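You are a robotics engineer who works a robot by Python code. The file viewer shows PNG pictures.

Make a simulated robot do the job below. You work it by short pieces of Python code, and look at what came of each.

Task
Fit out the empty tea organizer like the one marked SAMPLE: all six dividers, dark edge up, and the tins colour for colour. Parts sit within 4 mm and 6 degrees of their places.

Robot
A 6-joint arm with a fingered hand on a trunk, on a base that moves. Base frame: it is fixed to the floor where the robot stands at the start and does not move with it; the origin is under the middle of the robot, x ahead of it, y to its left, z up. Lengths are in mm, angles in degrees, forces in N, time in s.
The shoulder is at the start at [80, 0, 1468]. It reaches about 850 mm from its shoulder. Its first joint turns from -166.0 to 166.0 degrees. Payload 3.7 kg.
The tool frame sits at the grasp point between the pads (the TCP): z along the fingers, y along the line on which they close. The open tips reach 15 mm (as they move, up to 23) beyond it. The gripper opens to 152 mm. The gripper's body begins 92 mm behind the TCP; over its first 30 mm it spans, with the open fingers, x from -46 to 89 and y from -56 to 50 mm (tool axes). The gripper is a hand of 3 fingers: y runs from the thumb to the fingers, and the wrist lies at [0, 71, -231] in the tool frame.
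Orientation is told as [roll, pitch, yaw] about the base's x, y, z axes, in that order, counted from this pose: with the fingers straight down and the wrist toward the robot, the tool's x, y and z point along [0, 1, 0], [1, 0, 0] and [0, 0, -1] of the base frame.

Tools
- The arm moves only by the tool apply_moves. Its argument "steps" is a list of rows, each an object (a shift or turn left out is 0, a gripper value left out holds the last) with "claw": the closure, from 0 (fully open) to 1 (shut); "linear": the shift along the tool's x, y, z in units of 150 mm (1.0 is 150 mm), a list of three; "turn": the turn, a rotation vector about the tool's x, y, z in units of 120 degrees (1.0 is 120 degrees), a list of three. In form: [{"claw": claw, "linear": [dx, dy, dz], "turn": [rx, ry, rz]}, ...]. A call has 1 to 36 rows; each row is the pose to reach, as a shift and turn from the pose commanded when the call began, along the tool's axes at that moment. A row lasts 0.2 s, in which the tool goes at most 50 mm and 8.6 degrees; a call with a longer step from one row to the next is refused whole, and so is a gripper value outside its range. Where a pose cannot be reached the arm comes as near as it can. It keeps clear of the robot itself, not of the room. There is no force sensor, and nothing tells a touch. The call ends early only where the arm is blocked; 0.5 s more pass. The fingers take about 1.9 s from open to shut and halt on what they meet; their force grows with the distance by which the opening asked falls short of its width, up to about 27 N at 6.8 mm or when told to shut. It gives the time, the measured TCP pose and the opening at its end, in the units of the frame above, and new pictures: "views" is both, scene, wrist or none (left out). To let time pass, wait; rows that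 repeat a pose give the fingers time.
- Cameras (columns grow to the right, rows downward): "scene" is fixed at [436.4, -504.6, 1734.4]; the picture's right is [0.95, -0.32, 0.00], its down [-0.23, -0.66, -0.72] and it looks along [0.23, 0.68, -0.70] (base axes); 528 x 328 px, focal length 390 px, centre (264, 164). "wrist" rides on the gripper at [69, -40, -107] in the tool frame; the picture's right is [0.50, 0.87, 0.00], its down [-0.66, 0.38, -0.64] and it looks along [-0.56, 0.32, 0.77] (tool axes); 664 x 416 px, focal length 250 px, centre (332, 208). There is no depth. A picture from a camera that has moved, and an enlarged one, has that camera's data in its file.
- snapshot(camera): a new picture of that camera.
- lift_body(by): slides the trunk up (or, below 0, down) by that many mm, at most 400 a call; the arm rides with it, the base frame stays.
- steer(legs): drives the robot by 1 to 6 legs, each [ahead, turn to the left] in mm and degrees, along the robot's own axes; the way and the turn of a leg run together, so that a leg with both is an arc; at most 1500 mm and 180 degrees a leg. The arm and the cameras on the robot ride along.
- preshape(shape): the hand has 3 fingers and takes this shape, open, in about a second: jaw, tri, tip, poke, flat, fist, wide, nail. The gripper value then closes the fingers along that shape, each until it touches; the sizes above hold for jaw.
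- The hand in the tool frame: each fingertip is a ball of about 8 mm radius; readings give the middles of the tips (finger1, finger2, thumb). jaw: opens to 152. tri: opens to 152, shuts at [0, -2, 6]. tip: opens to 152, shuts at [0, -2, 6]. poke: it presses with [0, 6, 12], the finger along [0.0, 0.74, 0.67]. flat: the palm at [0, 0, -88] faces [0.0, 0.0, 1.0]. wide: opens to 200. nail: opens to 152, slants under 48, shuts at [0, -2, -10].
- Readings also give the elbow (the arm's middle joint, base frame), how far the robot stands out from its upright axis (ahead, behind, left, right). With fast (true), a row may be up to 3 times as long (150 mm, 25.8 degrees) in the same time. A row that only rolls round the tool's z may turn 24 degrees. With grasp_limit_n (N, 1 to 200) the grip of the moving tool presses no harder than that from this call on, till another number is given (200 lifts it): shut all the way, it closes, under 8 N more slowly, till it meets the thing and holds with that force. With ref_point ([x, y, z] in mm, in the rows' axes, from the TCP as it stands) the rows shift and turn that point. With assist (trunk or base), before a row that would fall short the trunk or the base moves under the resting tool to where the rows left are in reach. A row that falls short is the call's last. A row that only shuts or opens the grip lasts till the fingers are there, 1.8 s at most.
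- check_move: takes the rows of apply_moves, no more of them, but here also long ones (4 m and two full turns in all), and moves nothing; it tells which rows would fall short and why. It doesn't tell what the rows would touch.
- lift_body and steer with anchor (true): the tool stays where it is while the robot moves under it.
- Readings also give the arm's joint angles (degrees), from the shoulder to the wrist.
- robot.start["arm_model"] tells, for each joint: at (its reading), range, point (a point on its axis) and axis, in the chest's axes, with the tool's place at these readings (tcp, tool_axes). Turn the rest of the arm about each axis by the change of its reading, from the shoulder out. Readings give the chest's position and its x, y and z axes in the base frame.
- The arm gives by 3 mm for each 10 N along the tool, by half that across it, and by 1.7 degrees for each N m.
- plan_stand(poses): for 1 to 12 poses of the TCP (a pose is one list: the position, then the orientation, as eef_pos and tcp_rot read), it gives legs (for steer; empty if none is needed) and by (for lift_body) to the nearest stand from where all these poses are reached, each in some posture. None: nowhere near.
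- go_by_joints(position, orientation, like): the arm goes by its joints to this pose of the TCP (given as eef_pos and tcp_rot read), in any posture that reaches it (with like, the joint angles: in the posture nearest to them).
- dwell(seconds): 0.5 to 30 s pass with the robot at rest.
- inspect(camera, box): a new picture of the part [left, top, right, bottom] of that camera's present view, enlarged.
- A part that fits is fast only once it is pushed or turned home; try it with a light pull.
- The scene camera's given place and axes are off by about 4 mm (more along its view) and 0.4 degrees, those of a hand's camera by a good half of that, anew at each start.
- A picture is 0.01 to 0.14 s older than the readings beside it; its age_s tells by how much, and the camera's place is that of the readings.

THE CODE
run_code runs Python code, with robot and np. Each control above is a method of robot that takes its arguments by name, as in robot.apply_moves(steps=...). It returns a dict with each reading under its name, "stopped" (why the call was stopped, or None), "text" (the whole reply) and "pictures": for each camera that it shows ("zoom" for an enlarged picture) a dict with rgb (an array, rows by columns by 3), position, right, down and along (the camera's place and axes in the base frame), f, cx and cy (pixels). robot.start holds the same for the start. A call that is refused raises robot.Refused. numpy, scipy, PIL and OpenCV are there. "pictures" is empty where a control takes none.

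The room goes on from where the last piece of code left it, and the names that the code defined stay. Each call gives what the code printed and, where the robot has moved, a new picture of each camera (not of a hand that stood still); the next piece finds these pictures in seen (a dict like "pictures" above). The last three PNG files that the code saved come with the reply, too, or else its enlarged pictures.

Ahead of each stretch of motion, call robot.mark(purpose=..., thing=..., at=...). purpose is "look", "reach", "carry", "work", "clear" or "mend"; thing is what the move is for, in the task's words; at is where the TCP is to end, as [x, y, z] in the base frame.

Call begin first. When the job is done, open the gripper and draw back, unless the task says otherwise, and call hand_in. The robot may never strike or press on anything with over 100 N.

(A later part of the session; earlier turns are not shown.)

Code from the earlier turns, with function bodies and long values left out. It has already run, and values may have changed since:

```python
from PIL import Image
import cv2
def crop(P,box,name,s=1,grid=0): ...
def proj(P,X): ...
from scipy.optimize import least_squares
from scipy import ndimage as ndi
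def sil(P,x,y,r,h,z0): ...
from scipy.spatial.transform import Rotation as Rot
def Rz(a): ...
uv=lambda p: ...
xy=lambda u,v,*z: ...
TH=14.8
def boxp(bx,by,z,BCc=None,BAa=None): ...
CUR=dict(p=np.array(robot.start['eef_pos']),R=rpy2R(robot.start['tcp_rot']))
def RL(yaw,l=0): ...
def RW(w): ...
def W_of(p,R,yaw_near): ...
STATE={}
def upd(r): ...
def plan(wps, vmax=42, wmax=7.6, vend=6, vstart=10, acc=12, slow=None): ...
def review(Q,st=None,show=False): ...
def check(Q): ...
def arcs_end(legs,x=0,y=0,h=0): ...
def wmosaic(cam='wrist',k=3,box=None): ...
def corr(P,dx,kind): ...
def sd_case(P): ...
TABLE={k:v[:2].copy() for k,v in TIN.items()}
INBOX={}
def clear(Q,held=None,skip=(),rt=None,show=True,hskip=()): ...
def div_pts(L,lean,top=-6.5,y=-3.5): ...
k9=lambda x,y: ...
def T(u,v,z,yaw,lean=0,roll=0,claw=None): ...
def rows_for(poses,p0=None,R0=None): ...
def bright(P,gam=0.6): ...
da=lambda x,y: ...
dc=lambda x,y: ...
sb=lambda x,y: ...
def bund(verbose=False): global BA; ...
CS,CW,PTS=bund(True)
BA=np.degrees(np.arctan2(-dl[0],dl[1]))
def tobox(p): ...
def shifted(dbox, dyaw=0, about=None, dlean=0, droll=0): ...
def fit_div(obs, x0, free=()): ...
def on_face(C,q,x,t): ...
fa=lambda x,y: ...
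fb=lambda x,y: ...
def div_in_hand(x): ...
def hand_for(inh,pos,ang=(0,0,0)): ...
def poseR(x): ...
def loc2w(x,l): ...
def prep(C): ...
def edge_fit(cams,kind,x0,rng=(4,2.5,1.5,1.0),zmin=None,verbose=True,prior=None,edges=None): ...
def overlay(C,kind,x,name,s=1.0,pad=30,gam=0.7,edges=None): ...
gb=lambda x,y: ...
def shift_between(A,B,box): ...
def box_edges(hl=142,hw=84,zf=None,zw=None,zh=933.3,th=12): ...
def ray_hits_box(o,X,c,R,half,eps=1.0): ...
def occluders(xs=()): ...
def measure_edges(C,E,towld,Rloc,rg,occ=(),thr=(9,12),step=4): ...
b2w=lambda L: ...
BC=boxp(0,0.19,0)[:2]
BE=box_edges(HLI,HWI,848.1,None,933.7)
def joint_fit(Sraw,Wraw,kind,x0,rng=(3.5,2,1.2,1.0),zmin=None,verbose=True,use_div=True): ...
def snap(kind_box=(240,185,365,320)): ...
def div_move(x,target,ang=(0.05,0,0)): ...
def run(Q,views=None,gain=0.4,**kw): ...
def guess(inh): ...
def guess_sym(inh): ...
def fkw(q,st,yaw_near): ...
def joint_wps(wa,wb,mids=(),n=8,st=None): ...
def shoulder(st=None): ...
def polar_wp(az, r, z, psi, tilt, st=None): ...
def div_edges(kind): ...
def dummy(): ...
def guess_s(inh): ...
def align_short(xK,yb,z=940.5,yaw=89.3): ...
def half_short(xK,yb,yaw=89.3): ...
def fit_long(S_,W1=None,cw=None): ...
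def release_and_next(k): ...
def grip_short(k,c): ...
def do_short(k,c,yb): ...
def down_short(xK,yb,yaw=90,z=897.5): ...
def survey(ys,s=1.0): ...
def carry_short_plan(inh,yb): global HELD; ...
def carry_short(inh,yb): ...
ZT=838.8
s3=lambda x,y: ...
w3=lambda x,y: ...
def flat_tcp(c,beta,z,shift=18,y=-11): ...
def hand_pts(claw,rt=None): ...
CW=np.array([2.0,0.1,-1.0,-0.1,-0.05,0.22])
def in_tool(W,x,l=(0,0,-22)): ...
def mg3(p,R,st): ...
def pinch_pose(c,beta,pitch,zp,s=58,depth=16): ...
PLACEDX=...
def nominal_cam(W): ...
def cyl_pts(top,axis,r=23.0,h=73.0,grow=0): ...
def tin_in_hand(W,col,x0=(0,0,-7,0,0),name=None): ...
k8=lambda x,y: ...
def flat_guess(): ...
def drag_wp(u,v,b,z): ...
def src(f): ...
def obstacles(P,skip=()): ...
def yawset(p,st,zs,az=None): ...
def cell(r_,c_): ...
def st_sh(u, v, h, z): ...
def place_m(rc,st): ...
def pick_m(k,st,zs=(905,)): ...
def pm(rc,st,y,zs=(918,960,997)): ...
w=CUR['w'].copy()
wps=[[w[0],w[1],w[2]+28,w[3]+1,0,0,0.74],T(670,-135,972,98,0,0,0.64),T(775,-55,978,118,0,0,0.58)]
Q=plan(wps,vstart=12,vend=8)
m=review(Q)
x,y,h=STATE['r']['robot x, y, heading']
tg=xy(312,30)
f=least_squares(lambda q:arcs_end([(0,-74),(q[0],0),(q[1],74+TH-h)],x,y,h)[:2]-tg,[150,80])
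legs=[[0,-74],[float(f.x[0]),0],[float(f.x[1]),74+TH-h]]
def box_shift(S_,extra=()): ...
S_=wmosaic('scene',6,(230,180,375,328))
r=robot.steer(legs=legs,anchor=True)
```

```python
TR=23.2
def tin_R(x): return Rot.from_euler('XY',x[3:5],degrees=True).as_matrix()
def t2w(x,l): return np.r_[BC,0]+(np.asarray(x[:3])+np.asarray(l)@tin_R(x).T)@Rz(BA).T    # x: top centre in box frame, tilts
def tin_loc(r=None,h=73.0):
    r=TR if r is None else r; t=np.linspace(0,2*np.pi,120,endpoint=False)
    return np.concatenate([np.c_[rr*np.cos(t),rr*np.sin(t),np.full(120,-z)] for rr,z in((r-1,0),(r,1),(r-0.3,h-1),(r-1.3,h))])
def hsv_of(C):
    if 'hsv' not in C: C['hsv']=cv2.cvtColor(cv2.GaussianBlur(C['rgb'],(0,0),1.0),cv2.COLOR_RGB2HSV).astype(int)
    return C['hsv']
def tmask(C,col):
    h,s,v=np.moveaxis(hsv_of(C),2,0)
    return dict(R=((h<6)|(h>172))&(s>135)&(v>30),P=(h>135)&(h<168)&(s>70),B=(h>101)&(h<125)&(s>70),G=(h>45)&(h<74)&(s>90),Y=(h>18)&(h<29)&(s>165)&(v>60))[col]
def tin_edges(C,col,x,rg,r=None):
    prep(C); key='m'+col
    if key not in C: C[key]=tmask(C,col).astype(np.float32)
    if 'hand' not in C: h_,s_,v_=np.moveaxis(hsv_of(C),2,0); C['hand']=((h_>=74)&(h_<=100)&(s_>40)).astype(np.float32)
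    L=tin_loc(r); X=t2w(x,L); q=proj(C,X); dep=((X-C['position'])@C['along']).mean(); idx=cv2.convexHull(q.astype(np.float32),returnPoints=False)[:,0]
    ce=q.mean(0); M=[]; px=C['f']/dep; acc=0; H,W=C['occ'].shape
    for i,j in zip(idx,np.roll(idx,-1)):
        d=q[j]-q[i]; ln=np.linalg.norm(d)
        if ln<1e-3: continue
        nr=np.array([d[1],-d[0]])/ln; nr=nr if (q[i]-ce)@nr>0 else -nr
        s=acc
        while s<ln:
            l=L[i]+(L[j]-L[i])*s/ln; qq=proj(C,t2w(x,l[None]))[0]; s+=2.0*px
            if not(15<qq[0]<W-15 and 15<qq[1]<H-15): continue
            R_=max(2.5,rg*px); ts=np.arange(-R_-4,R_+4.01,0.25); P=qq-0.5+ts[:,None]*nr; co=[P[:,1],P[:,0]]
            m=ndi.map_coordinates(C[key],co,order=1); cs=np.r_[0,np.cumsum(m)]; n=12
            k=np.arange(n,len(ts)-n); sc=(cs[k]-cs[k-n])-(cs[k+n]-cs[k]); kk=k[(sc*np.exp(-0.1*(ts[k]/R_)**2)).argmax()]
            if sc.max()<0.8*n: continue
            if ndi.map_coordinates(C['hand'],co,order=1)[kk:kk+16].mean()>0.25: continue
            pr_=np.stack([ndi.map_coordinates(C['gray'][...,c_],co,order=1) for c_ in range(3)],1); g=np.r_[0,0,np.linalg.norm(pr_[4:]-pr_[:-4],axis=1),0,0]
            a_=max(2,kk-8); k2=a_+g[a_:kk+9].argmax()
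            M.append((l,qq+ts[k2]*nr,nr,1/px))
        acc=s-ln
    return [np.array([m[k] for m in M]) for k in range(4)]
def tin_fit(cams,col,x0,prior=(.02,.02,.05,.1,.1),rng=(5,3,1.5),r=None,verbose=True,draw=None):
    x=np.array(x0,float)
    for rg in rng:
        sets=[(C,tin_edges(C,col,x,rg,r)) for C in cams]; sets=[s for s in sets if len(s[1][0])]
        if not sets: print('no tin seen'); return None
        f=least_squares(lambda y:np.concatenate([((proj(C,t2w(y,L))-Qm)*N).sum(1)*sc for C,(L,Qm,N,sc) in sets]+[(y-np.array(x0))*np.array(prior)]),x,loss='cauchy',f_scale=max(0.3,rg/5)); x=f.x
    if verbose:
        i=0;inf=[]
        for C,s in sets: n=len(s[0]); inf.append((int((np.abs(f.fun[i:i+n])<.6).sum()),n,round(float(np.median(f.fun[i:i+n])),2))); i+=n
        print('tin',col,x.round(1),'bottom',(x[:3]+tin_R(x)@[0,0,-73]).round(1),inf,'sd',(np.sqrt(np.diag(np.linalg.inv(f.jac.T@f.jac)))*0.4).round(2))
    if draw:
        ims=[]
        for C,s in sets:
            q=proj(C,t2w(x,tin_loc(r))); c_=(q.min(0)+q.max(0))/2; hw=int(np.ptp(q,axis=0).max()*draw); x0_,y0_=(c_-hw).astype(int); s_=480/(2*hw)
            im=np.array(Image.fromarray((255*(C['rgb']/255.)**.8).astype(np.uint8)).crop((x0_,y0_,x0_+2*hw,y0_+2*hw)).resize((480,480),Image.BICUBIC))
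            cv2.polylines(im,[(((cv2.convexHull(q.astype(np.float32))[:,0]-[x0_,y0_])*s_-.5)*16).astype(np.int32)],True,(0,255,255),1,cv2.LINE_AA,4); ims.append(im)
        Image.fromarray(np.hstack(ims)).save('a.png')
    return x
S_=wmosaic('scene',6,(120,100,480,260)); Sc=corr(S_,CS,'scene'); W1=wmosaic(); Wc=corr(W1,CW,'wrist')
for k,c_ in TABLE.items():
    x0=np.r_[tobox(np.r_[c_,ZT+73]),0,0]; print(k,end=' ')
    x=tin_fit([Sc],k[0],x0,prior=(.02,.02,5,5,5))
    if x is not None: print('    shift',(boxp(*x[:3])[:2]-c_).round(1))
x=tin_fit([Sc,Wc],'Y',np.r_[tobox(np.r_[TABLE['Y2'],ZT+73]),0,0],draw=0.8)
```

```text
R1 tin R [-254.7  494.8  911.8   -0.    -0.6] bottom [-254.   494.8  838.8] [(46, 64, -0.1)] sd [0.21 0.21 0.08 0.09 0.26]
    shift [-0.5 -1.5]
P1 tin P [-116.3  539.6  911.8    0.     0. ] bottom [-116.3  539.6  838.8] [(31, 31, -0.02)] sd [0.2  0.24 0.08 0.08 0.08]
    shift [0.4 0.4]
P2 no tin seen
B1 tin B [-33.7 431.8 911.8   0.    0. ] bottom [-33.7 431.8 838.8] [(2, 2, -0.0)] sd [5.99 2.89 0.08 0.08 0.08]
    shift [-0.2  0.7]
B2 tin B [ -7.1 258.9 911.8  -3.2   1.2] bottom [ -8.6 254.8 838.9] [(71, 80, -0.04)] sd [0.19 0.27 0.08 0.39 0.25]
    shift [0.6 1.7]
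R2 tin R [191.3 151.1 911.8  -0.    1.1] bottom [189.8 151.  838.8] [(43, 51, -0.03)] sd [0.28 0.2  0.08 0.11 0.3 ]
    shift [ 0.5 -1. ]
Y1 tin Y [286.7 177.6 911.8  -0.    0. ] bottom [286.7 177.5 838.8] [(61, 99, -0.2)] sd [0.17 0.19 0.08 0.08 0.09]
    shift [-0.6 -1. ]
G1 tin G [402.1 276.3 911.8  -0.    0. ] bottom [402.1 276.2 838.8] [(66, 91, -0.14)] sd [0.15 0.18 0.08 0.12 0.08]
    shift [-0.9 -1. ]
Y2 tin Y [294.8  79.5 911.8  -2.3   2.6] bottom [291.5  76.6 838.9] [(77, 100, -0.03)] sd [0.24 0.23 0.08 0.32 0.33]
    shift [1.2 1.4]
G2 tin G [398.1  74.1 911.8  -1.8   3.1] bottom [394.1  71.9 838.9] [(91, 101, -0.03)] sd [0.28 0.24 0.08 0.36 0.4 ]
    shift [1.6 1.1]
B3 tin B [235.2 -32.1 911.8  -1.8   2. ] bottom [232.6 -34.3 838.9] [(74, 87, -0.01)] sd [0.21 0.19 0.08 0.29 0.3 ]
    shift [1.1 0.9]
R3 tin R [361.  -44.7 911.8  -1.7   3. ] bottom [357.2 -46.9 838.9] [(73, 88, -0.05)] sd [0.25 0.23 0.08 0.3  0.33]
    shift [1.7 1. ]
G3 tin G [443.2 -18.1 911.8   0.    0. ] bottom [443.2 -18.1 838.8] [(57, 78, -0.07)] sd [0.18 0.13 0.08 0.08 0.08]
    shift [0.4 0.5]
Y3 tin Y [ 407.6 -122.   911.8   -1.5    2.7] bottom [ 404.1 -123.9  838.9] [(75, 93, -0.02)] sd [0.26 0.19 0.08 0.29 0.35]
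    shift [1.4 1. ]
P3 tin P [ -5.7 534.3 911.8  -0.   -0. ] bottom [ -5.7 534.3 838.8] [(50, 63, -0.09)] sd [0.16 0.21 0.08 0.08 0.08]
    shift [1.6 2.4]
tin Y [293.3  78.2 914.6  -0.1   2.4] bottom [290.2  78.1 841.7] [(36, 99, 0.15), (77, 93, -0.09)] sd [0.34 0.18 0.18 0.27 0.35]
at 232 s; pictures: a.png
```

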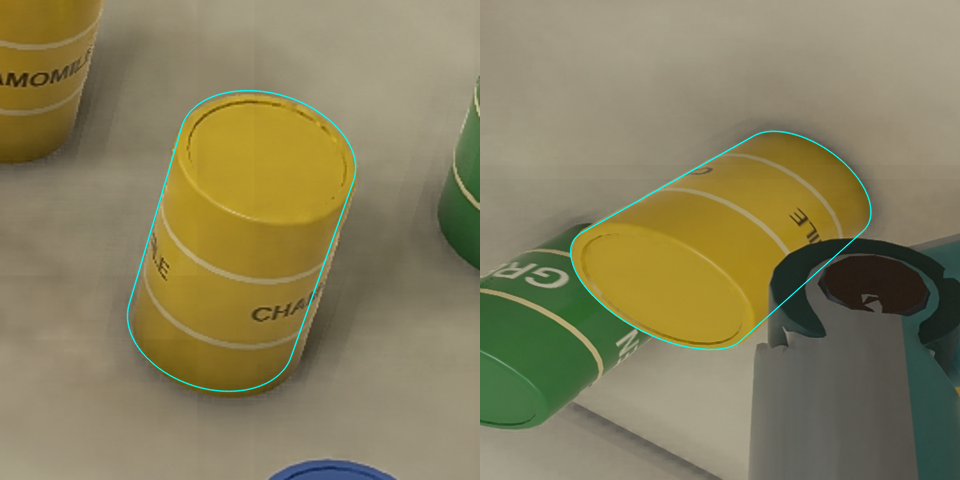

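```python
def tin_loc(r=None,h=None):
    r=TP[0]; h=TP[1]; e=TP[2]; t=np.linspace(0,2*np.pi,120,endpoint=False)
    return np.concatenate([np.c_[rr*np.cos(t),rr*np.sin(t),np.full(120,-z)] for rr,z in((r-e,0),(r-.3*e,.3*e),(r,e),(r-TP[3],h-e),(r-TP[3]-.3*e,h-.3*e),(r-TP[3]-e,h))])
TP=[23.2,73.0,1.0,0.0]
ks=['Y2','G2','B3','R3','Y3','G1','B2','G3']; XY={k:tobox(np.r_[TABLE[k],0])[:2] for k in ks}
for it in range(3):
    D={k:tin_edges(Sc,k[0],np.r_[XY[k],ZT+TP[1],0,0],2.5) for k in ks}
    def res(y):
        global TP
        TP=[y[0],y[1],y[2],y[3]]; out=[]
        for i,k in enumerate(ks):
            L,Qm,N,sc=D[k]; q=proj(Sc,t2w(np.r_[y[4+2*i:6+2*i],ZT+y[1],0,0],tin_loc())); out.append(((q@N.T).max(0)-(Qm*N).sum(1))*sc)
        return np.concatenate(out+[[(y[2]-1)*.5,y[3]*.5]])
    f=least_squares(res,np.r_[TP,np.concatenate([XY[k] for k in ks])],loss='cauchy',f_scale=0.4); res(f.x)
    XY={k:f.x[4+2*i:6+2*i] for i,k in enumerate(ks)}; print(f.x[:4],np.median(np.abs(f.fun)),(np.abs(f.fun)<.6).mean())
for k in ks: print(k,(boxp(*XY[k],0)[:2]-TABLE[k]).round(1))
crop(bright(S_,.8),(2000,1040,2500,1500),'a.png',2)
```

```text
[23.36 72.57 -0.    0.28] 0.1789622542706437 0.7799479166666666
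[23.4  72.53  0.    0.31] 0.15993441249404183 0.8141361256544503
[23.4  72.52 -0.    0.31] 0.15833790863902752 0.8120104438642297
Y2 [-0.1 -0.2]
G2 [-0.1 -0.2]
B3 [ 0.  -0.2]
R3 [ 0.1 -0.2]
Y3 [-0.1 -0. ]
G1 [-0.4 -0.3]
B2 [ 0.1 -0.3]
G3 [-0.1 -0.1]
at 232 s; pictures: a.png
```

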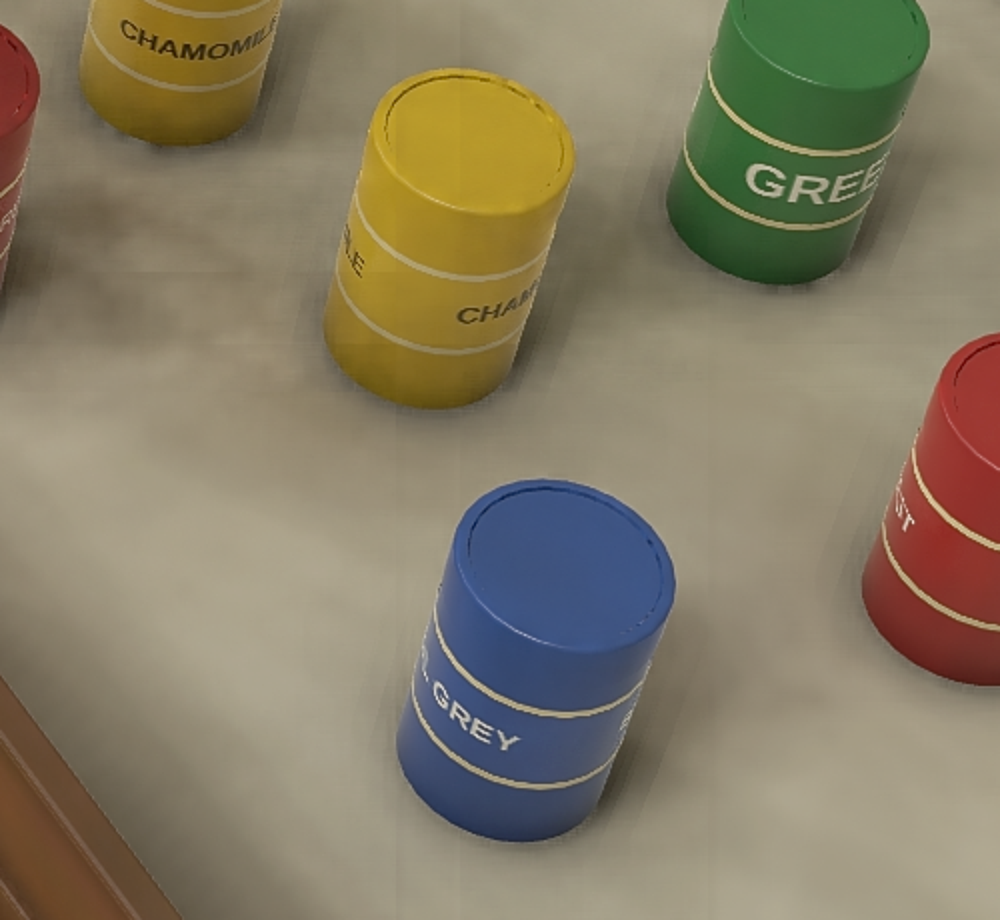

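```python
for init in ([23.2,75,2,0.2],[23.2,74,1,0.2],[23.4,76,3,0]):
    TP=list(init)
    for it in range(2):
        D={k:tin_edges(Sc,k[0],np.r_[XY[k],ZT+TP[1],0,0],2.5) for k in ks}
        def res(y):
            global TP
            TP=[y[0],y[1],y[2],y[3]]; out=[]
            for i,k in enumerate(ks):
                L,Qm,N,sc=D[k]; q=proj(Sc,t2w(np.r_[y[4+2*i:6+2*i],ZT+y[1],0,0],tin_loc())); out.append(((q@N.T).max(0)-(Qm*N).sum(1))*sc)
            return np.concatenate(out+[[y[3]*.5]])
        f=least_squares(res,np.r_[TP,np.concatenate([XY[k] for k in ks])],loss='cauchy',f_scale=0.4); res(f.x)
    print(f.x[:4],np.median(np.abs(f.fun)),(np.abs(f.fun)<.6).mean(),f.cost)
im=bright(S_,.8)['rgb'].copy(); im=cv2.resize(im[1040:1500,2000:2500],None,fx=3,fy=3,interpolation=cv2.INTER_CUBIC)
for i,k in enumerate(ks):
    for p in D[k][1]: cv2.circle(im,tuple((((p-[2000,1040])*3-.5)).round().astype(int)),2,(255,0,0),-1)
    q=proj(Sc,t2w(np.r_[f.x[4+2*i:6+2*i],ZT+TP[1],0,0],tin_loc())); cv2.polylines(im,[(((cv2.convexHull(q.astype(np.float32))[:,0]-[2000,1040])*3-.5)*16).astype(np.int32)],True,(0,255,255),1,cv2.LINE_AA,4)
Image.fromarray(im[50:1300,400:1200]).save('a.png')
```

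```text
[23.45 72.64 -0.    0.52] 0.17137151830651315 0.8134715025906736 39.361300996619086
[23.43 72.6   0.    0.44] 0.16969367446319572 0.8151041666666666 39.54902876652605
[23.44 72.69 -0.    0.52] 0.17534190992660217 0.8105670103092784 41.31996440417731
at 232 s; pictures: a.png
```

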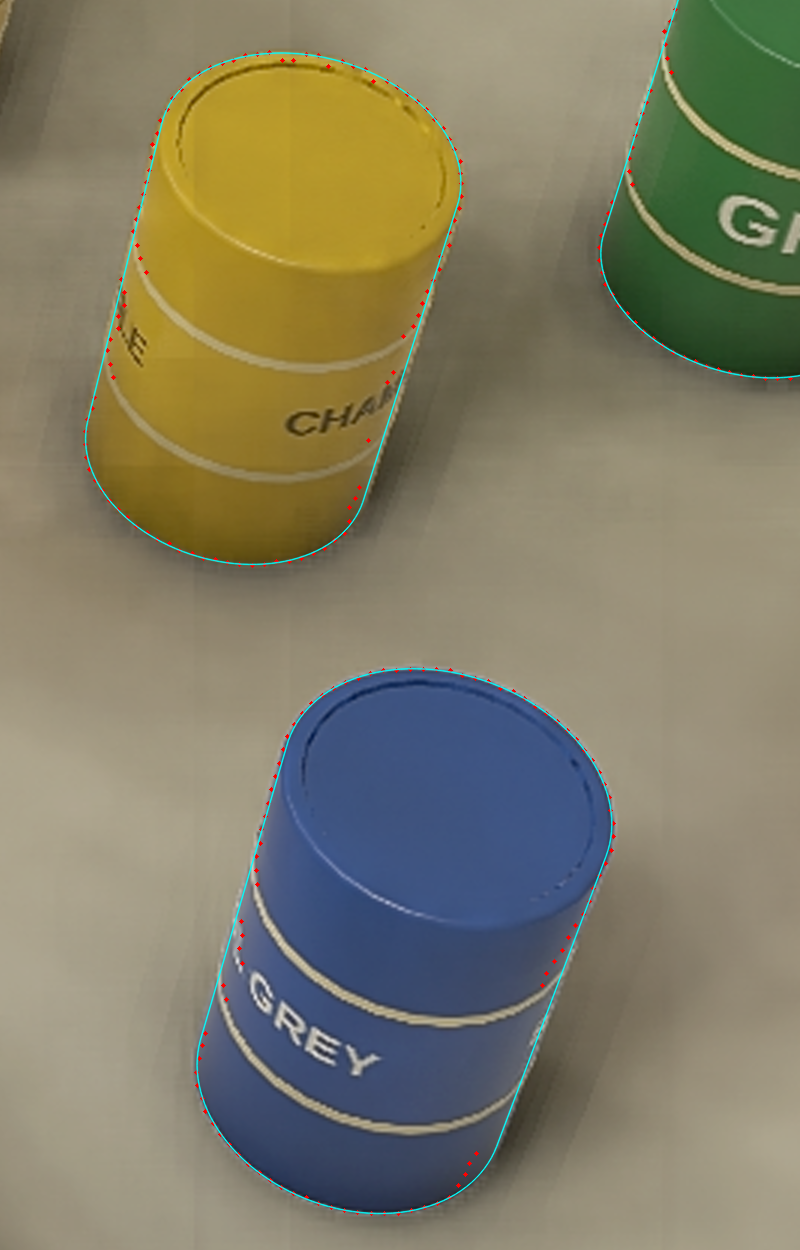

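```python
TP=[23.4,73.0,0.3,0.35]
def rob(r,s): return np.sign(r)*s*np.sqrt(np.log1p((r/s)**2))
def tin_fit(cams,col,x0,prior=(.02,.02,.1,.15,.15),rng=(5,3,1.5),verbose=True,draw=None,name='a.png'):
    x=np.array(x0,float)
    for rg in rng:
        sets=[(C,tin_edges(C,col,x,rg)) for C in cams]; sets=[s for s in sets if len(s[1][0])]
        if not sets: print('no tin seen'); return None
        f=least_squares(lambda y:np.concatenate([rob(((proj(C,t2w(y,L))-Qm)*N).sum(1)*sc,max(0.4,rg/4)) for C,(L,Qm,N,sc) in sets]+[(y-np.array(x0))*np.array(prior)]),x); x=f.x
    if verbose:
        i=0;inf=[]
        for C,s in sets: n=len(s[0]); inf.append((int((np.abs(f.fun[i:i+n])<.45).sum()),n)); i+=n
        print('tin',col,x.round(1),'bottom',(x[:3]+tin_R(x)@[0,0,-73]).round(1),inf,'sd',(np.sqrt(np.diag(np.linalg.inv(f.jac.T@f.jac)))*0.4).round(1))
    if draw: tin_draw([s[0] for s in sets],x,draw,name)
    return x
def tin_draw(cams,x,k=0.8,name='a.png'):
    ims=[]
    for C in cams:
        q=proj(C,t2w(x,tin_loc())); c_=(q.min(0)+q.max(0))/2; hw=int(np.ptp(q,axis=0).max()*k); x0_,y0_=(c_-hw).astype(int); s_=520/(2*hw)
        im=np.array(Image.fromarray((255*(C['rgb']/255.)**.8).astype(np.uint8)).crop((x0_,y0_,x0_+2*hw,y0_+2*hw)).resize((520,520),Image.BICUBIC))
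        cv2.polylines(im,[(((cv2.convexHull(q.astype(np.float32))[:,0]-[x0_,y0_])*s_-.5)*16).astype(np.int32)],True,(0,255,255),1,cv2.LINE_AA,4); ims.append(im)
    Image.fromarray(np.hstack(ims)).save(name)
for k in ('P3','P1','R1','Y1'):
    x=tin_fit([Sc],k[0],np.r_[tobox(np.r_[TABLE[k],ZT+73]),0,0],prior=(.02,.02,9,9,9)); print(k,(boxp(*x[:3])[:2]-TABLE[k]).round(1))
    if k=='P3': TABLE[k]=boxp(*x[:3])[:2]
ZG=907.0
_t=np.linspace(0,2*np.pi,16,endpoint=False); HT2=np.concatenate([np.c_[23.4*np.cos(_t),23.4*np.sin(_t),np.full(16,z)] for z in (-5,20,45,68)]+[[[0,0,68]]])
def clr(Wp,held=None,rt=None,skip=()):
    P_=[];Rr=[]
    for w in Wp:
        H=hand_pts(w[6],rt)
        if held is not None: H=np.vstack([H,np.c_[held,np.zeros(len(held))]])
        P_.append(w[:3]+H[:,:3]@RW(w).T); Rr.append(H[:,3])
    o=obstacles(np.concatenate(P_),skip); ks_=list(o); return ks_,(np.array([o[k] for k in ks_])-np.concatenate(Rr)).reshape(len(ks_),len(Wp),-1).min(2)
def azim(p,st=None): s=shoulder(st); return np.degrees(np.arctan2(p[1]-s[1],p[0]-s[0]))
def arc_path(a,b,Hc,d1,d2,v1,v2,via=None,st=None,cl=(0.1,0.5)):
    a=np.array(a,float); b=np.array(b,float); D=np.linalg.norm(b[:2]-a[:2]); k=min(1,D/(d1+d2+1e-6)); d1*=k; d2*=k
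    z1=min(a[2]+v1,Hc); z2=min(b[2]+v2,Hc); th=np.linspace(0,np.pi/2,5)
    S=[(0,a[2]),(0,(a[2]+z1)/2)]+[(d1*(1-np.cos(t)),z1+(Hc-z1)*np.sin(t)) for t in th]+[(s,Hc) for s in np.linspace(d1,D-d2,int((D-d1-d2)/40)+2)[1:-1]]+[(D-d2*(1-np.cos(t)),z2+(Hc-z2)*np.sin(t)) for t in th[::-1]]+[(D,(b[2]+z2)/2),(D,b[2])]
    S=np.array(S); keep=np.r_[True,np.linalg.norm(np.diff(S,axis=0),axis=1)>1.0]; S=S[keep]; f=S[:,0]/D
    P2=a[:2]+f[:,None]*(b[:2]-a[:2])
    if via is not None: P2=P2+(4*f*(1-f))[:,None]*np.array(via)
    L=np.r_[0,np.cumsum(np.linalg.norm(np.diff(S,axis=0),axis=1))]; g=np.clip((L-0.6*(z1-a[2]))/(L[-1]-0.6*(z1-a[2])-0.8*(z2-b[2])),0,1)
    az=np.array([azim(p,st) for p in P2]); psi=(a[3]-az[0])*(1-g)+(b[3]-az[-1])*g
    cw_=np.clip((g-cl[0])/(cl[1]-cl[0]),0,1)
    return np.c_[P2,S[:,1],az+psi,a[4]*(1-g)+b[4]*g,a[5]*(1-g)+b[5]*g,a[6]+(b[6]-a[6])*cw_]
def best_path(a,b,held=None,rt=None,skip=(),v1=14,v2=14,via=None,need=10,st=None,hmax=1025):
    ks_,c0=clr(np.array([a,b],float),held,rt,skip); req=np.minimum(need,c0.min(1)-1.2); best=None
    for Hc in np.arange(max(a[2],b[2])+ (2 if max(a[2],b[2])>935 else 25),hmax,6):
        for d1 in (130,80,45,20):
            for d2 in (110,60,30,12):
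                Wp=arc_path(a,b,Hc,d1,d2,v1,v2,via,st); ln=np.linalg.norm(np.diff(Wp[:,:3],axis=0),axis=1).sum()
                if best is not None and ln>=best[0]: continue
                Wd=np.vstack([Wp,(Wp[1:]+Wp[:-1])/2]); _,c=clr(Wd,held,rt,skip)
                if (c.min(1)>=req).all(): best=(ln,Wp,(Hc,d1,d2))
        if best is not None and Hc>best[2][0]+14: break
    assert best is not None,'no path'
    print('path',best[2],round(best[0])); return best[1]
def here(): return np.r_[CUR['w'],CUR['claw']]
def pick_yaw(k,want,st=None,zs=(ZG,965),mmin=9):
    st=CUR['st'] if st is None else st; p=TABLE[k]; az=azim(p,st); c=[]
    for ψ in np.arange(100,171,3):
        m=min(mg3(np.r_[p,z],RL(az+ψ),st) for z in zs); cc=clr(np.array([np.r_[p,z,az+ψ,0,0,0.56] for z in (ZG,950,990)]),skip=(k,))[1].min()
        c.append((min(m,mmin)*10+min(cc,14)*10-abs(az+ψ-want),az+ψ,m,cc))
    c=max(c); print(k,'yaw',round(c[1]),'psi',round(c[1]-az),'margin',round(c[2],1),'clear',round(c[3],1)); return c[1]
stL=(*CUR['st'][:3],1392)
yw=pick_yaw('Y1',BA+120,stL,mmin=14)
Wp=best_path(here(),np.r_[TABLE['Y1'],ZG+35,yw,0,0,0.58],v1=0,v2=4); Q=plan(Wp[1:],vstart=10,vend=7); review(Q); clear(Q); check(Q); dummy()
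```

```text
tin P [ -5.9 533.2 911.8  -0.   -0. ] bottom [ -5.9 533.2 838.8] [(56, 62)] sd [0.1 0.2 0.  0.  0. ]
P3 [1.5 1.3]
tin P [-116.6  538.5  911.8    0.     0. ] bottom [-116.6  538.5  838.8] [(30, 31)] sd [0.1 0.2 0.  0.  0. ]
P1 [ 0.2 -0.7]
tin R [-254.2  495.6  911.8    0.    -0. ] bottom [-254.1  495.6  838.8] [(57, 64)] sd [0.1 0.1 0.  0.  0. ]
R1 [-0.1 -0.7]
tin Y [287.2 178.1 911.8  -0.    0. ] bottom [287.2 178.1 838.8] [(86, 98)] sd [0.1 0.1 0.  0.  0. ]
Y1 [-0.2 -0.4]
Y1 yaw 156 psi 148 margin 14.9 clear 21.0
path (np.float64(979.7), 80, 110) 219
rows 8 min margin 14.8 at 7 min j2 15.0
clear: [('hand-Y1', 20.9, 7), ('hand-hiback', 32.2, 1), ('hand-case', 34.5, 7), ('hand-R2', 37.2, 7), ('hand-Y2', 57.4, 7), ('hand-left', 68.0, 0), ('hand-back', 68.2, 1)]
check: every row is in reach
at 232 s; pictures: scene, wrist, a.png
```

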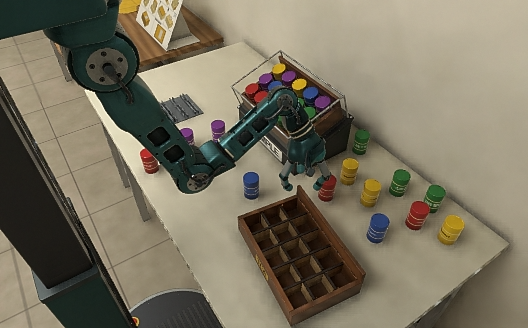

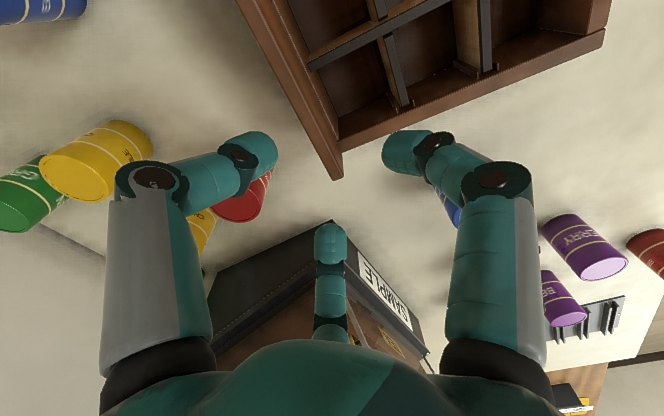

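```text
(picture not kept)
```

```python
def nom_tin(W,col,c=(0,0,-5)):
    # tin pose in the tool frame from the hand camera alone
    Wc=corr(W,CW,'wrist'); x0=np.r_[tobox(W['tcp']+W['R']@np.array(c,float)),0,0]
    x=tin_fit([Wc],col,x0,prior=(.03,.03,.3,.3,.3),rng=(6,4,2,1.5),verbose=False)
    C=Wc; Bc=np.array([C['right'],C['down'],C['along']]).T; N=nominal_cam(W); Bt=np.array([N['right'],N['down'],N['along']]).T
    return x,Bt@Bc.T@(boxp(*x[:3])-C['position'])+N['position']
robot.mark(purpose='reach',thing='yellow tin',at=[*[float(a) for a in TABLE['Y1']],ZG])
r=run(Q,gain=0.7)
W1=wmosaic(); x,it=nom_tin(W1,'Y',(0,0,30)); print(it,boxp(*x[:3])-np.r_[TABLE['Y1'],ZT+73]); tin_draw([corr(W1,CW,'wrist')],x)
assert np.linalg.norm(it[:2])<5.5
r=robot.lift_body(by=float(ZG-CUR['w'][2])); upd(r); print(r['eef_pos'],r['chest position'],r['clock'],r['fingertips'])
```

```text
t 233.9 pos [956.0, 211.7, 942.8] err [ 0.2  2.   0.8  0.  -0.1  0. ] w 62.9 q [   2.   47.    0.   40.  -27.  -56. -135.] zc 1427.3 stopped None
[ 1.92 -0.97 29.17] [1.2 0.5 0.5]
[956.1, 210.7, 906.8] [292.5, 106.9, 1392.1] 235.0 [[35.1, 19.5, 5.9], [-33.9, 20.5, 6.6], [0.0, -40.9, 6.5]]
at 235 s; pictures: scene, wrist, a.png
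```

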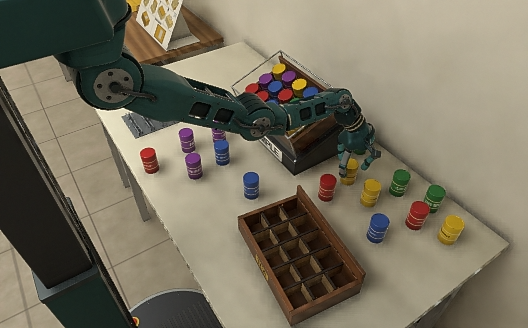

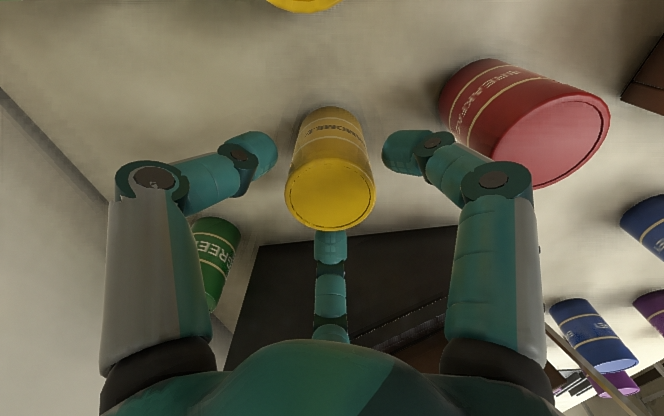

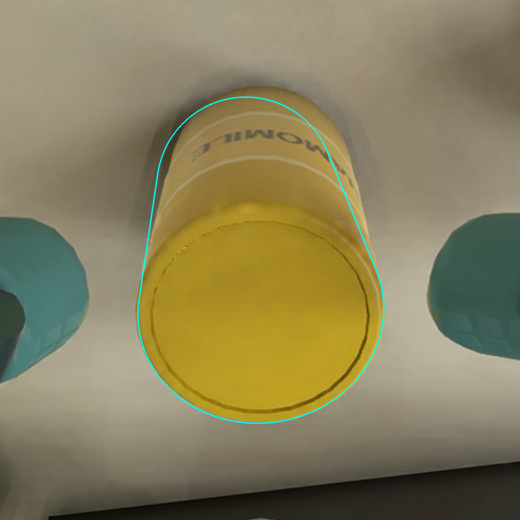

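```python
def tin_edges(C,col,x,rg,r=None):
    prep(C); key='m'+col
    if key not in C: C[key]=tmask(C,col).astype(np.float32)
    if 'hand' not in C: h_,s_,v_=np.moveaxis(hsv_of(C),2,0); C['hand']=((h_>=74)&(h_<=100)&(s_>40)).astype(np.float32)
    L=tin_loc(); X=t2w(x,L); q=proj(C,X); dep=((X-C['position'])@C['along']).mean(); idx=cv2.convexHull(q.astype(np.float32),returnPoints=False)[:,0]
    ce=q.mean(0); M=[]; px=C['f']/dep; acc=0; H,W=C['occ'].shape
    for i,j in zip(idx,np.roll(idx,-1)):
        d=q[j]-q[i]; ln=np.linalg.norm(d)
        if ln<1e-3: continue
        nr=np.array([d[1],-d[0]])/ln; tg=d/ln; nr=nr if (q[i]-ce)@nr>0 else -nr
        s=acc
        while s<ln:
            l=L[i]+(L[j]-L[i])*s/ln; XX=t2w(x,l[None]); qq=proj(C,XX)[0]; s+=1.6*px
            if not(15<qq[0]<W-15 and 15<qq[1]<H-15): continue
            R_=max(2.5,rg*px); ts=np.arange(-R_-4,R_+4.01,0.25); P=qq-0.5+ts[:,None]*nr; co=[P[:,1],P[:,0]]
            m=ndi.map_coordinates(C[key],co,order=1); hd=ndi.map_coordinates(C['hand'],co,order=1)
            pr_=sum(np.stack([ndi.map_coordinates(C['gray'][...,c_],[co[0]+sh*tg[1],co[1]+sh*tg[0]],order=1) for c_ in range(3)],1) for sh in(-1.5,0,1.5))/3
            ch=pr_/(pr_.sum(1,keepdims=True)+30); g=np.r_[0,0,0,np.linalg.norm(ch[6:]-ch[:-6],axis=1),0,0,0]     # colour step
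            n=12; k=np.arange(n,len(ts)-n); ref=C.setdefault('ref'+col,(lambda v:np.median(v/(v.sum(1,keepdims=True)+30),axis=0))(C['gray'][C[key]>0][::7]) if C[key].any() else np.ones(3)/3)
            u_=ref-np.array([.34,.32,.27]); u_/=np.linalg.norm(u_); sv=ch@u_; g2=np.r_[0,0,0,sv[:-6]-sv[6:],0,0,0]
            kk=k[(g2[k]*np.exp(-0.5*(ts[k]/R_)**2)).argmax()]
            if g2[kk]<0.022 or kk in (k[0],k[-1]): continue
            if hd[kk+2:kk+14].mean()>0.25 and col!='G' or hd[kk+6:kk+16].mean()>0.4: continue
            if hd[max(0,kk-14):kk-4].mean()>0.3: continue
            if (sv[max(0,kk-12):kk-4].mean()-np.array([.34,.32,.27])@u_)<0.35*((ref-np.array([.34,.32,.27]))@u_): continue
            if m[kk+8:kk+16].mean()>0.5: continue
            gl=np.r_[0,0,np.linalg.norm(pr_[4:]-pr_[:-4],axis=1),0,0]; k2=kk-3+gl[kk-3:kk+4].argmax()
            M.append((l,qq+ts[k2]*nr,nr,1/px))
        acc=s-ln
    return [np.array([m[k] for m in M]) for k in range(4)]
x,it=nom_tin(W1,'Y',(0,0,30)); print(it,x,boxp(*x[:3])-np.r_[TABLE['Y1'],ZT+73]); tin_draw([corr(W1,CW,'wrist')],x,name='b.png')
for k in ('Y2','B3','R3','G2','P3'):
    x=tin_fit([Sc],k[0],np.r_[tobox(np.r_[TABLE[k],ZT+73]),0,0],prior=(.02,.02,9,.15,.15)); print(k,(boxp(*x[:3])[:2]-TABLE[k]).round(1))
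def circ(ft):
    A=np.array(ft)[:,:2]; c=np.linalg.solve(2*(A[1:]-A[0]),(A[1:]**2).sum(1)-(A[0]**2).sum()); return c,np.linalg.norm(A[0]-c)
def shut():
    r=robot.apply_moves(steps=[dict(claw=1.0)],grasp_limit_n=12); CUR['claw']=1.0; STATE['ft']=r['fingertips']
    c,rr=circ(r['fingertips']); print('shut',r['clock'],r['gripper_width'],r['fingertips'],'centre',c.round(1),'r',round(rr,1),r['eef_pos']); return r
r=shut()
W1=wmosaic(); x,it=nom_tin(W1,'Y'); print(it,x); tin_draw([corr(W1,CW,'wrist')],x)
```

```text
[ 2.16 -1.5  27.99] [289.03 178.33 913.49   0.44  -0.11] [1.58 0.06 1.69]
tin Y [293.1  78.1 911.8  -0.2   0. ] bottom [293.   77.9 838.8] [(134, 141)] sd [0.2 0.1 0.  0.2 0.2]
Y2 [-0.3 -0.2]
tin B [233.8 -33.2 911.8  -0.1   0.1] bottom [233.7 -33.3 838.8] [(114, 124)] sd [0.1 0.1 0.  0.2 0.2]
B3 [-0.2 -0.3]
tin R [359.1 -45.8 911.8   0.    0.2] bottom [358.8 -45.8 838.8] [(121, 131)] sd [0.2 0.1 0.  0.2 0.2]
R3 [-0.1 -0.3]
tin G [396.1  72.8 911.8   0.1   0. ] bottom [396.   73.  838.8] [(119, 125)] sd [0.2 0.1 0.  0.2 0.2]
G2 [-0.3 -0.5]
tin P [ -6.  533.3 911.8  -0.3  -0.3] bottom [ -5.6 532.9 838.8] [(73, 90)] sd [0.2 0.6 0.  1.2 0.4]
P3 [-0.1  0. ]
shut 236.4 44.6 [[25.7, 14.7, 6.4], [-23.4, 13.6, 6.3], [0.6, -31.7, 6.3]] centre [ 1.5 -2.2] r 29.5 [955.8, 211.6, 905.2]
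[ 1.94 -2.18 -8.35] [287.98 177.66 913.21   0.86   0.54]
at 236 s; pictures: scene, wrist, b.png, a.png
```

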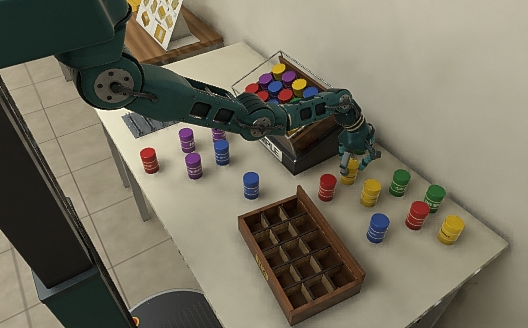

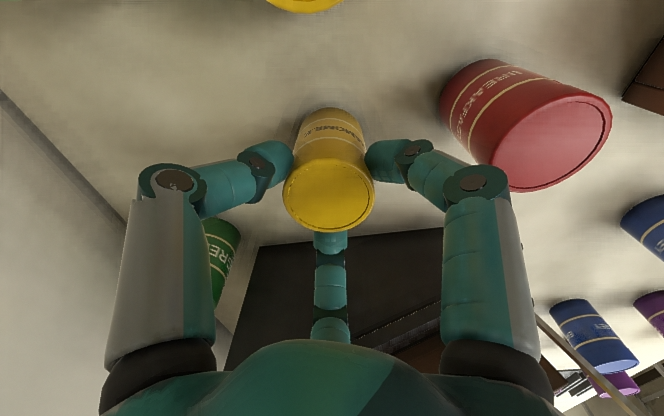

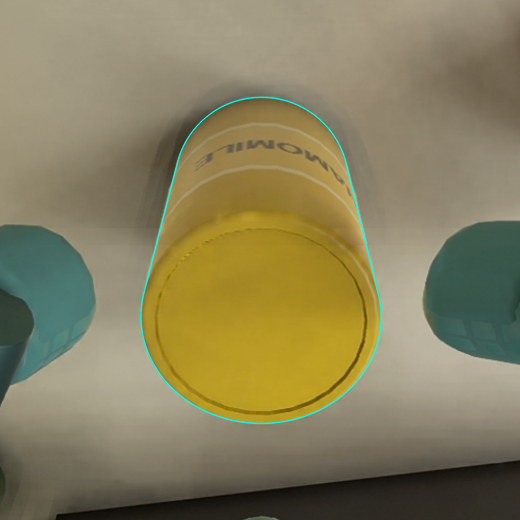

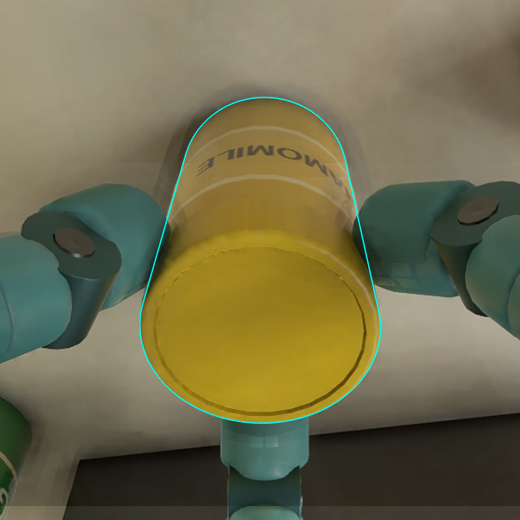

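```python
CX=[57.9,0.1,-57.8]; CY=[115.8,57.8,-0.3,-58.3,-116.3]
def cell(r_,c_): return boxp(CX[r_],CY[c_],0)[:2]
def cam_fit(Wraw,xT=None,rng=(3.5,2,1.2,1.0)):
    cw=np.array(CW); prep(Wraw); tins=[(np.r_[c_,ZT+46],np.eye(3),(24,24,38)) for c_ in INBOX.values()]+[(np.r_[c_,ZT+37],np.eye(3),(24,24,38)) for c_ in TABLE.values() if np.linalg.norm(c_-CUR['p'][:2])<160]
    if 'tm' not in Wraw:
        m=np.zeros(Wraw['occ'].shape,np.uint8)
        if xT is not None: cv2.fillConvexPoly(m,cv2.convexHull(proj(corr(Wraw,CW,'wrist'),t2w(xT,tin_loc())).astype(np.float32)).astype(np.int32),1)
        Wraw['occ']=Wraw['occ']|ndi.binary_dilation(m>0,iterations=12); Wraw['tm']=1
    for rg in rng:
        Wc=corr(Wraw,cw,'wrist'); sets=[(b2w,measure_edges(Wc,BE,b2w,Rz(BA),rg,occluders(PLACEDX)+tins,thr=(4,12),step=4))]
        for j,(kk,xx) in enumerate(PLACEDX):
            tw=(lambda L,xx=xx:loc2w(xx,L)); Ej=[e_ for e_ in div_edges(kk) if e_[0][2]>-10 and e_[1][2]>-10]
            sets.append((tw,measure_edges(Wc,Ej,tw,Rz(BA)@poseR(xx),rg,occluders([p for i,p in enumerate(PLACEDX) if i!=j])+tins,step=8)))
        sets=[s for s in sets if len(s[1][0])]
        f=least_squares(lambda y:np.concatenate([rob(((proj(corr(Wraw,y,'wrist'),tw(L))-Qm)*N).sum(1)*sc,max(0.25,rg/6)) for tw,(L,Qm,N,sc,ei) in sets]+[(y-CW)*np.array([.15,.15,.15,1.2,1.2,1.2])]),cw); cw=f.x
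    print('cam',(cw-CW).round(2),int((np.abs(f.fun[:-6])<.3).sum()),len(f.fun)-6); return cw
def look_tin(col,it,k=0.9):
    x0=np.r_[tobox(CUR['p']+CUR['R']@it),0,0]; q=proj(dict(SC0),boxp(*x0[:3])[None]-[0,0,25])[0]
    S_=wmosaic('scene',6,(int(q[0])-42,int(q[1])-40,min(528,int(q[0])+42),min(328,int(q[1])+40))); W1=wmosaic(); Sc=corr(S_,CS,'scene')
    cw=cam_fit(W1,x0); Wc=corr(W1,cw,'wrist')
    xw=tin_fit([Wc],col,x0,prior=(.03,.03,.2,.2,.2),rng=(6,4,2,1.5)); x=tin_fit([Sc,Wc],col,xw,prior=(.03,.03,.1,.1,.1),rng=(3,2,1.5),draw=k)
    STATE['cams']=(Sc,Wc); return x
SC0=robot.snapshot(camera='scene')['pictures']['scene']
NAME=dict(Y='yellow tin',P='purple tin',B='blue tin',R='red tin',G='green tin')
def plan_carry(k,rc,it,byaw,via=None,v1=14,dx=None):
    R=RL(BA+byaw); dx=(-1.5 if rc[0]==0 else 0) if dx is None else dx
    b=np.r_[boxp(CX[rc[0]]+dx,CY[rc[1]],976.5)-R@it,BA+byaw,0,0,1.0]
    held=HT2+np.array([it[0],it[1],it[2]+5])
    a=here(); Wp=best_path(a,b,held,rt=29.5,skip=(k,'table'),via=via,v1=v1)
    Q=plan(Wp[1:],vstart=9,vend=6,acc=10); m=review(Q); print('mast',round(min(mg3(q[:3],RW(q),CUR['st']) for q in Q),1)); clear(Q,held,skip=(k,'table'),rt=29.5)
    assert check(Q) and m>0
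    return Q
def carry(k,rc,it,Q):
    robot.mark(purpose='carry',thing=NAME[k[0]],at=[float(a) for a in np.r_[cell(*rc),917]])
    TABLE.pop(k,None); r=run(Q,gain=0.5); c,rr=circ(r['fingertips']); print(r['fingertips'],c.round(1),round(rr,1))
    return look_tin(k[0],it)
it=np.array([1.7,-2.2,-7.7])
Q=plan_carry('Y1',(0,0),it,120)
xT=carry('Y1',(0,0),it,Q)
```

```text
path (np.float64(1018.8), 130, 12) 344
rows 12 min margin 4.2 at 8 min j2 11.0
mast 4.2
clear: [('held-hiback', 6.0, 9), ('held-left', 7.3, 11), ('held-back', 8.0, 11), ('held-div1', 11.8, 11), ('held-div2', 12.2, 11), ('held-R2', 20.3, 3), ('hand-hiback', 25.0, 11)]
check: every row is in reach
t 239.3 pos [734.8, 122.5, 968.7] err [ 1.  -0.5 -0.1  0.2  0.3 -0.1] w 45.2 q [   5.   11.    0.  117.  -36. -104. -134.] zc 1391.8 stopped None
[[26.0, 14.9, 5.1], [-23.4, 13.6, 6.3], [0.6, -31.7, 6.3]] [ 1.7 -2.1] 29.6
cam [-0.48 -1.84 -0.5  -0.32  0.09  0.09] 146 152
tin Y [ 57.3 113.7 976.    1.2   0.9] bottom [ 56.1 115.1 903.1] [(89, 108)] sd [0.2 0.3 0.2 0.2 0.2]
tin Y [ 57.2 113.7 976.1   1.3   1.2] bottom [ 55.7 115.4 903.1] [(69, 100), (89, 108)] sd [0.2 0.2 0.2 0.2 0.1]
at 239 s; pictures: scene, wrist, a.png
```

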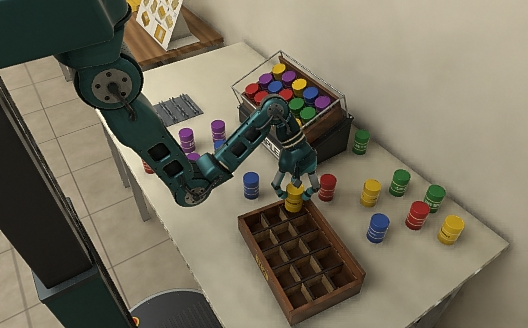

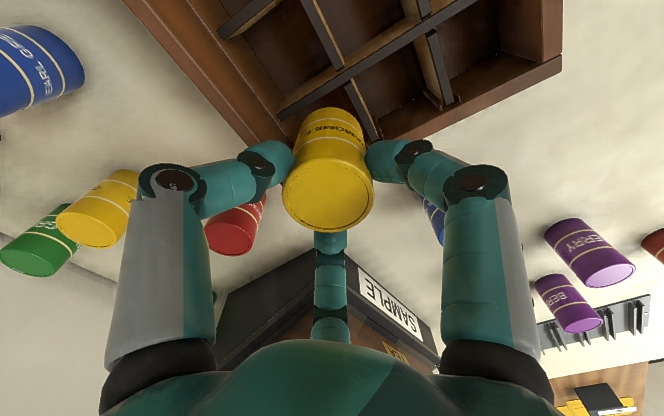

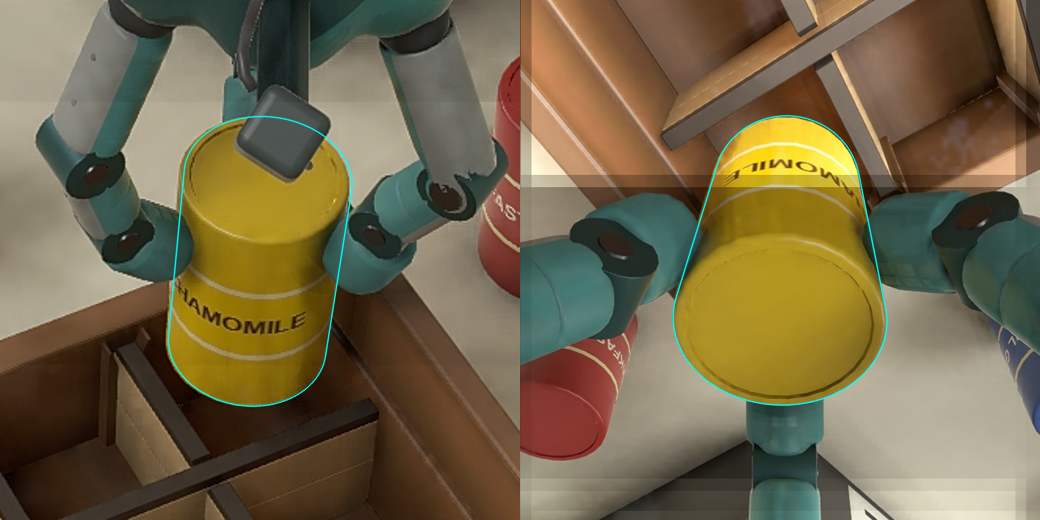

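```python
def tin_move(xT,top,tilt):
    Rt=Rz(BA)@tin_R(xT); pt=boxp(*xT[:3]); dR=Rz(BA)@tin_R([0,0,0,*tilt])@Rt.T
    return list(W_of(boxp(*top)+dR@(CUR['p']-pt),dR@CUR['R'],CUR['w'][3]))
def lower(xT,rc,col,ztop=None,look=True):
    back=rc[0]==0; depth=xT[2]-(CUR['p'][2]-6); cx,cy=CX[rc[0]],CY[rc[1]]
    if ztop is None: ztop=max(924.0,918.5+depth) if back else 923.5
    ty=-2.3 if back else float(np.clip(xT[4],-.7,.7)); tx=float(np.clip(xT[3],-.7,.7)); off=lambda t:(tin_R([0,0,0,tx,t])@[0,0,73])[:2]
    t1=(xT[4]+ty)/2 if back else ty
    w1=tin_move(xT,[*(np.array([cx-(.3 if back else 0),cy])+off(t1)),min(xT[2]-2,972.5)],(tx,t1))
    w2=tin_move(xT,[*(np.array([cx+(.2 if back else 0),cy])+off(ty)*(1 if back else .6)),ztop],(tx,ty))
    Q=plan([w1,w2],vmax=13,wmax=2,vstart=4,vend=5,acc=3); m=review(Q); clear(Q,rt=29.5); assert m>0
    r=run(Q,gain=0); print(r['fingertips'])
    it_=np.r_[circ(r['fingertips'])[0],-(depth-6)]
    return look_tin(col,it_,k=1.0) if look else None
xT=lower(xT,(0,0),'Y')
```

```text
rows 6 min margin 11.5 at 0 min j2 5.3
clear: [('hand-hiback', 1.9, 5), ('hand-left', 13.8, 5), ('hand-div1', 16.5, 5), ('hand-back', 17.4, 5), ('hand-div2', 19.7, 5), ('hand-div0', 46.1, 5), ('hand-div3', 57.7, 5)]
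t 241.0 pos [732.9, 124.1, 925.3] err [ 0.3  0.4  0.8 -0.1  0.1  0.1] w 44.3 q [   4.    5.    0.  114.  -36.  -94. -126.] zc 1391.8 stopped None
[[25.2, 14.8, 6.3], [-23.4, 13.6, 6.3], [0.6, -31.7, 6.3]]
cam [ 0.04 -0.44 -0.56 -0.15  0.2  -0.06] 142 153
tin Y [ 56.5 117.2 930.9   3.6  -2.6] bottom [ 59.8 121.8 858.1] [(72, 95)] sd [0.2 0.3 0.2 0.3 0.2]
tin Y [ 56.1 116.9 931.3   3.7  -3.2] bottom [ 60.2 121.7 858.5] [(37, 57), (75, 92)] sd [0.2 0.3 0.2 0.2 0.2]
at 241 s; pictures: scene, wrist, a.png
```

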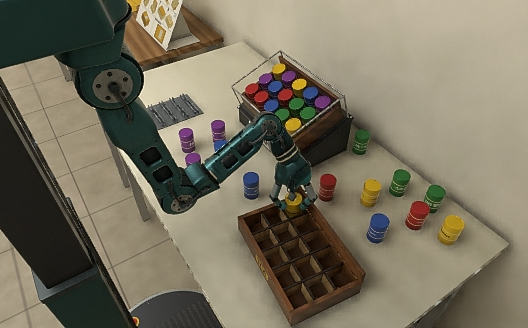

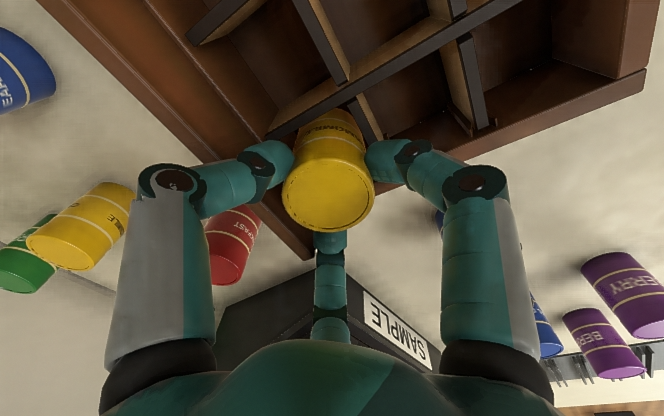

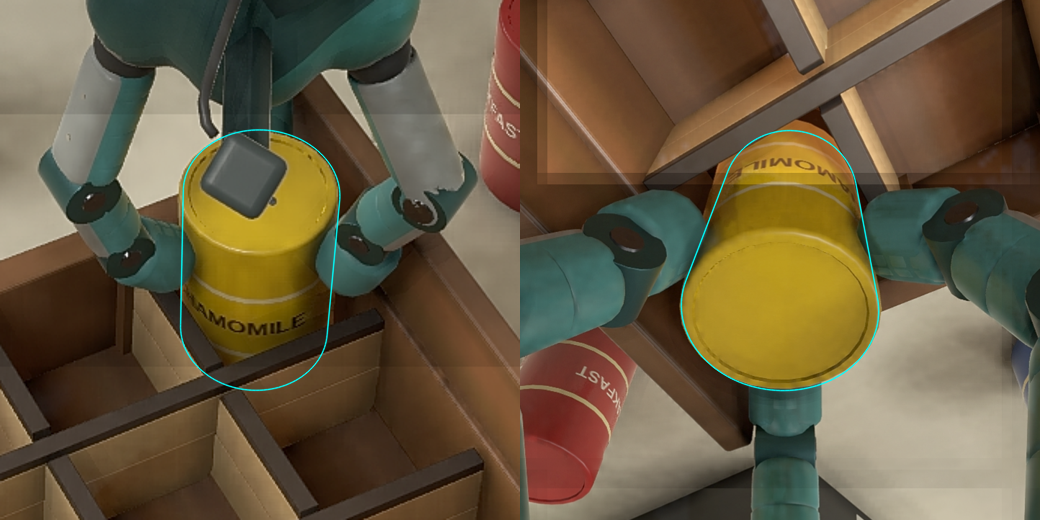

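```python
def release(col,rc,claw=0.635):
    w=CUR['w'].copy(); back=rc[0]==0; d=Rz(BA)@np.array([-1.5 if back else 0,0,0])
    robot.mark(purpose='clear',thing=NAME[col],at=[float(w[0]),float(w[1]),float(w[2]+20)])
    R0=np.array([np.r_[w[:2]+d[:2]*k_,w[2]+dz,w[3:],claw] for k_,dz in ((0.5,0.8),(1,3.0))])
    r=run(R0,gain=0); c,rr=circ(r['fingertips']); print(r['fingertips'],'r',round(rr,1))
    INBOX[rc]=cell(*rc); FILL[rc]=col
    return rr
FILL={}
rr=release('Y',(0,0))
S_=wmosaic('scene',6,(250,165,340,245)); W1=wmosaic(); Sc=corr(S_,CS,'scene'); Wc=corr(W1,CW,'wrist')
x=tin_fit([Sc,Wc],'Y',[CX[0],CY[0],921,0,0],prior=(.03,.03,.1,1,1),draw=1.0)
```

```text
t 241.9 pos [731.0, 124.1, 927.6] err [-0.1  0.6  0.1 -0.2 -0.   0.3] w 51.5 q [   4.    5.    0.  115.  -36.  -95. -127.] zc 1391.8 stopped None
[[28.4, 18.0, 6.3], [-27.5, 15.7, 6.4], [-0.3, -35.1, 6.1]] r 33.5
tin Y [ 56.7 116.7 921.3   0.2  -0.8] bottom [ 57.7 116.9 848.3] [(39, 52), (79, 101)] sd [0.2 0.2 0.3 0.2 0.2]
at 242 s; pictures: scene, wrist, a.png
```

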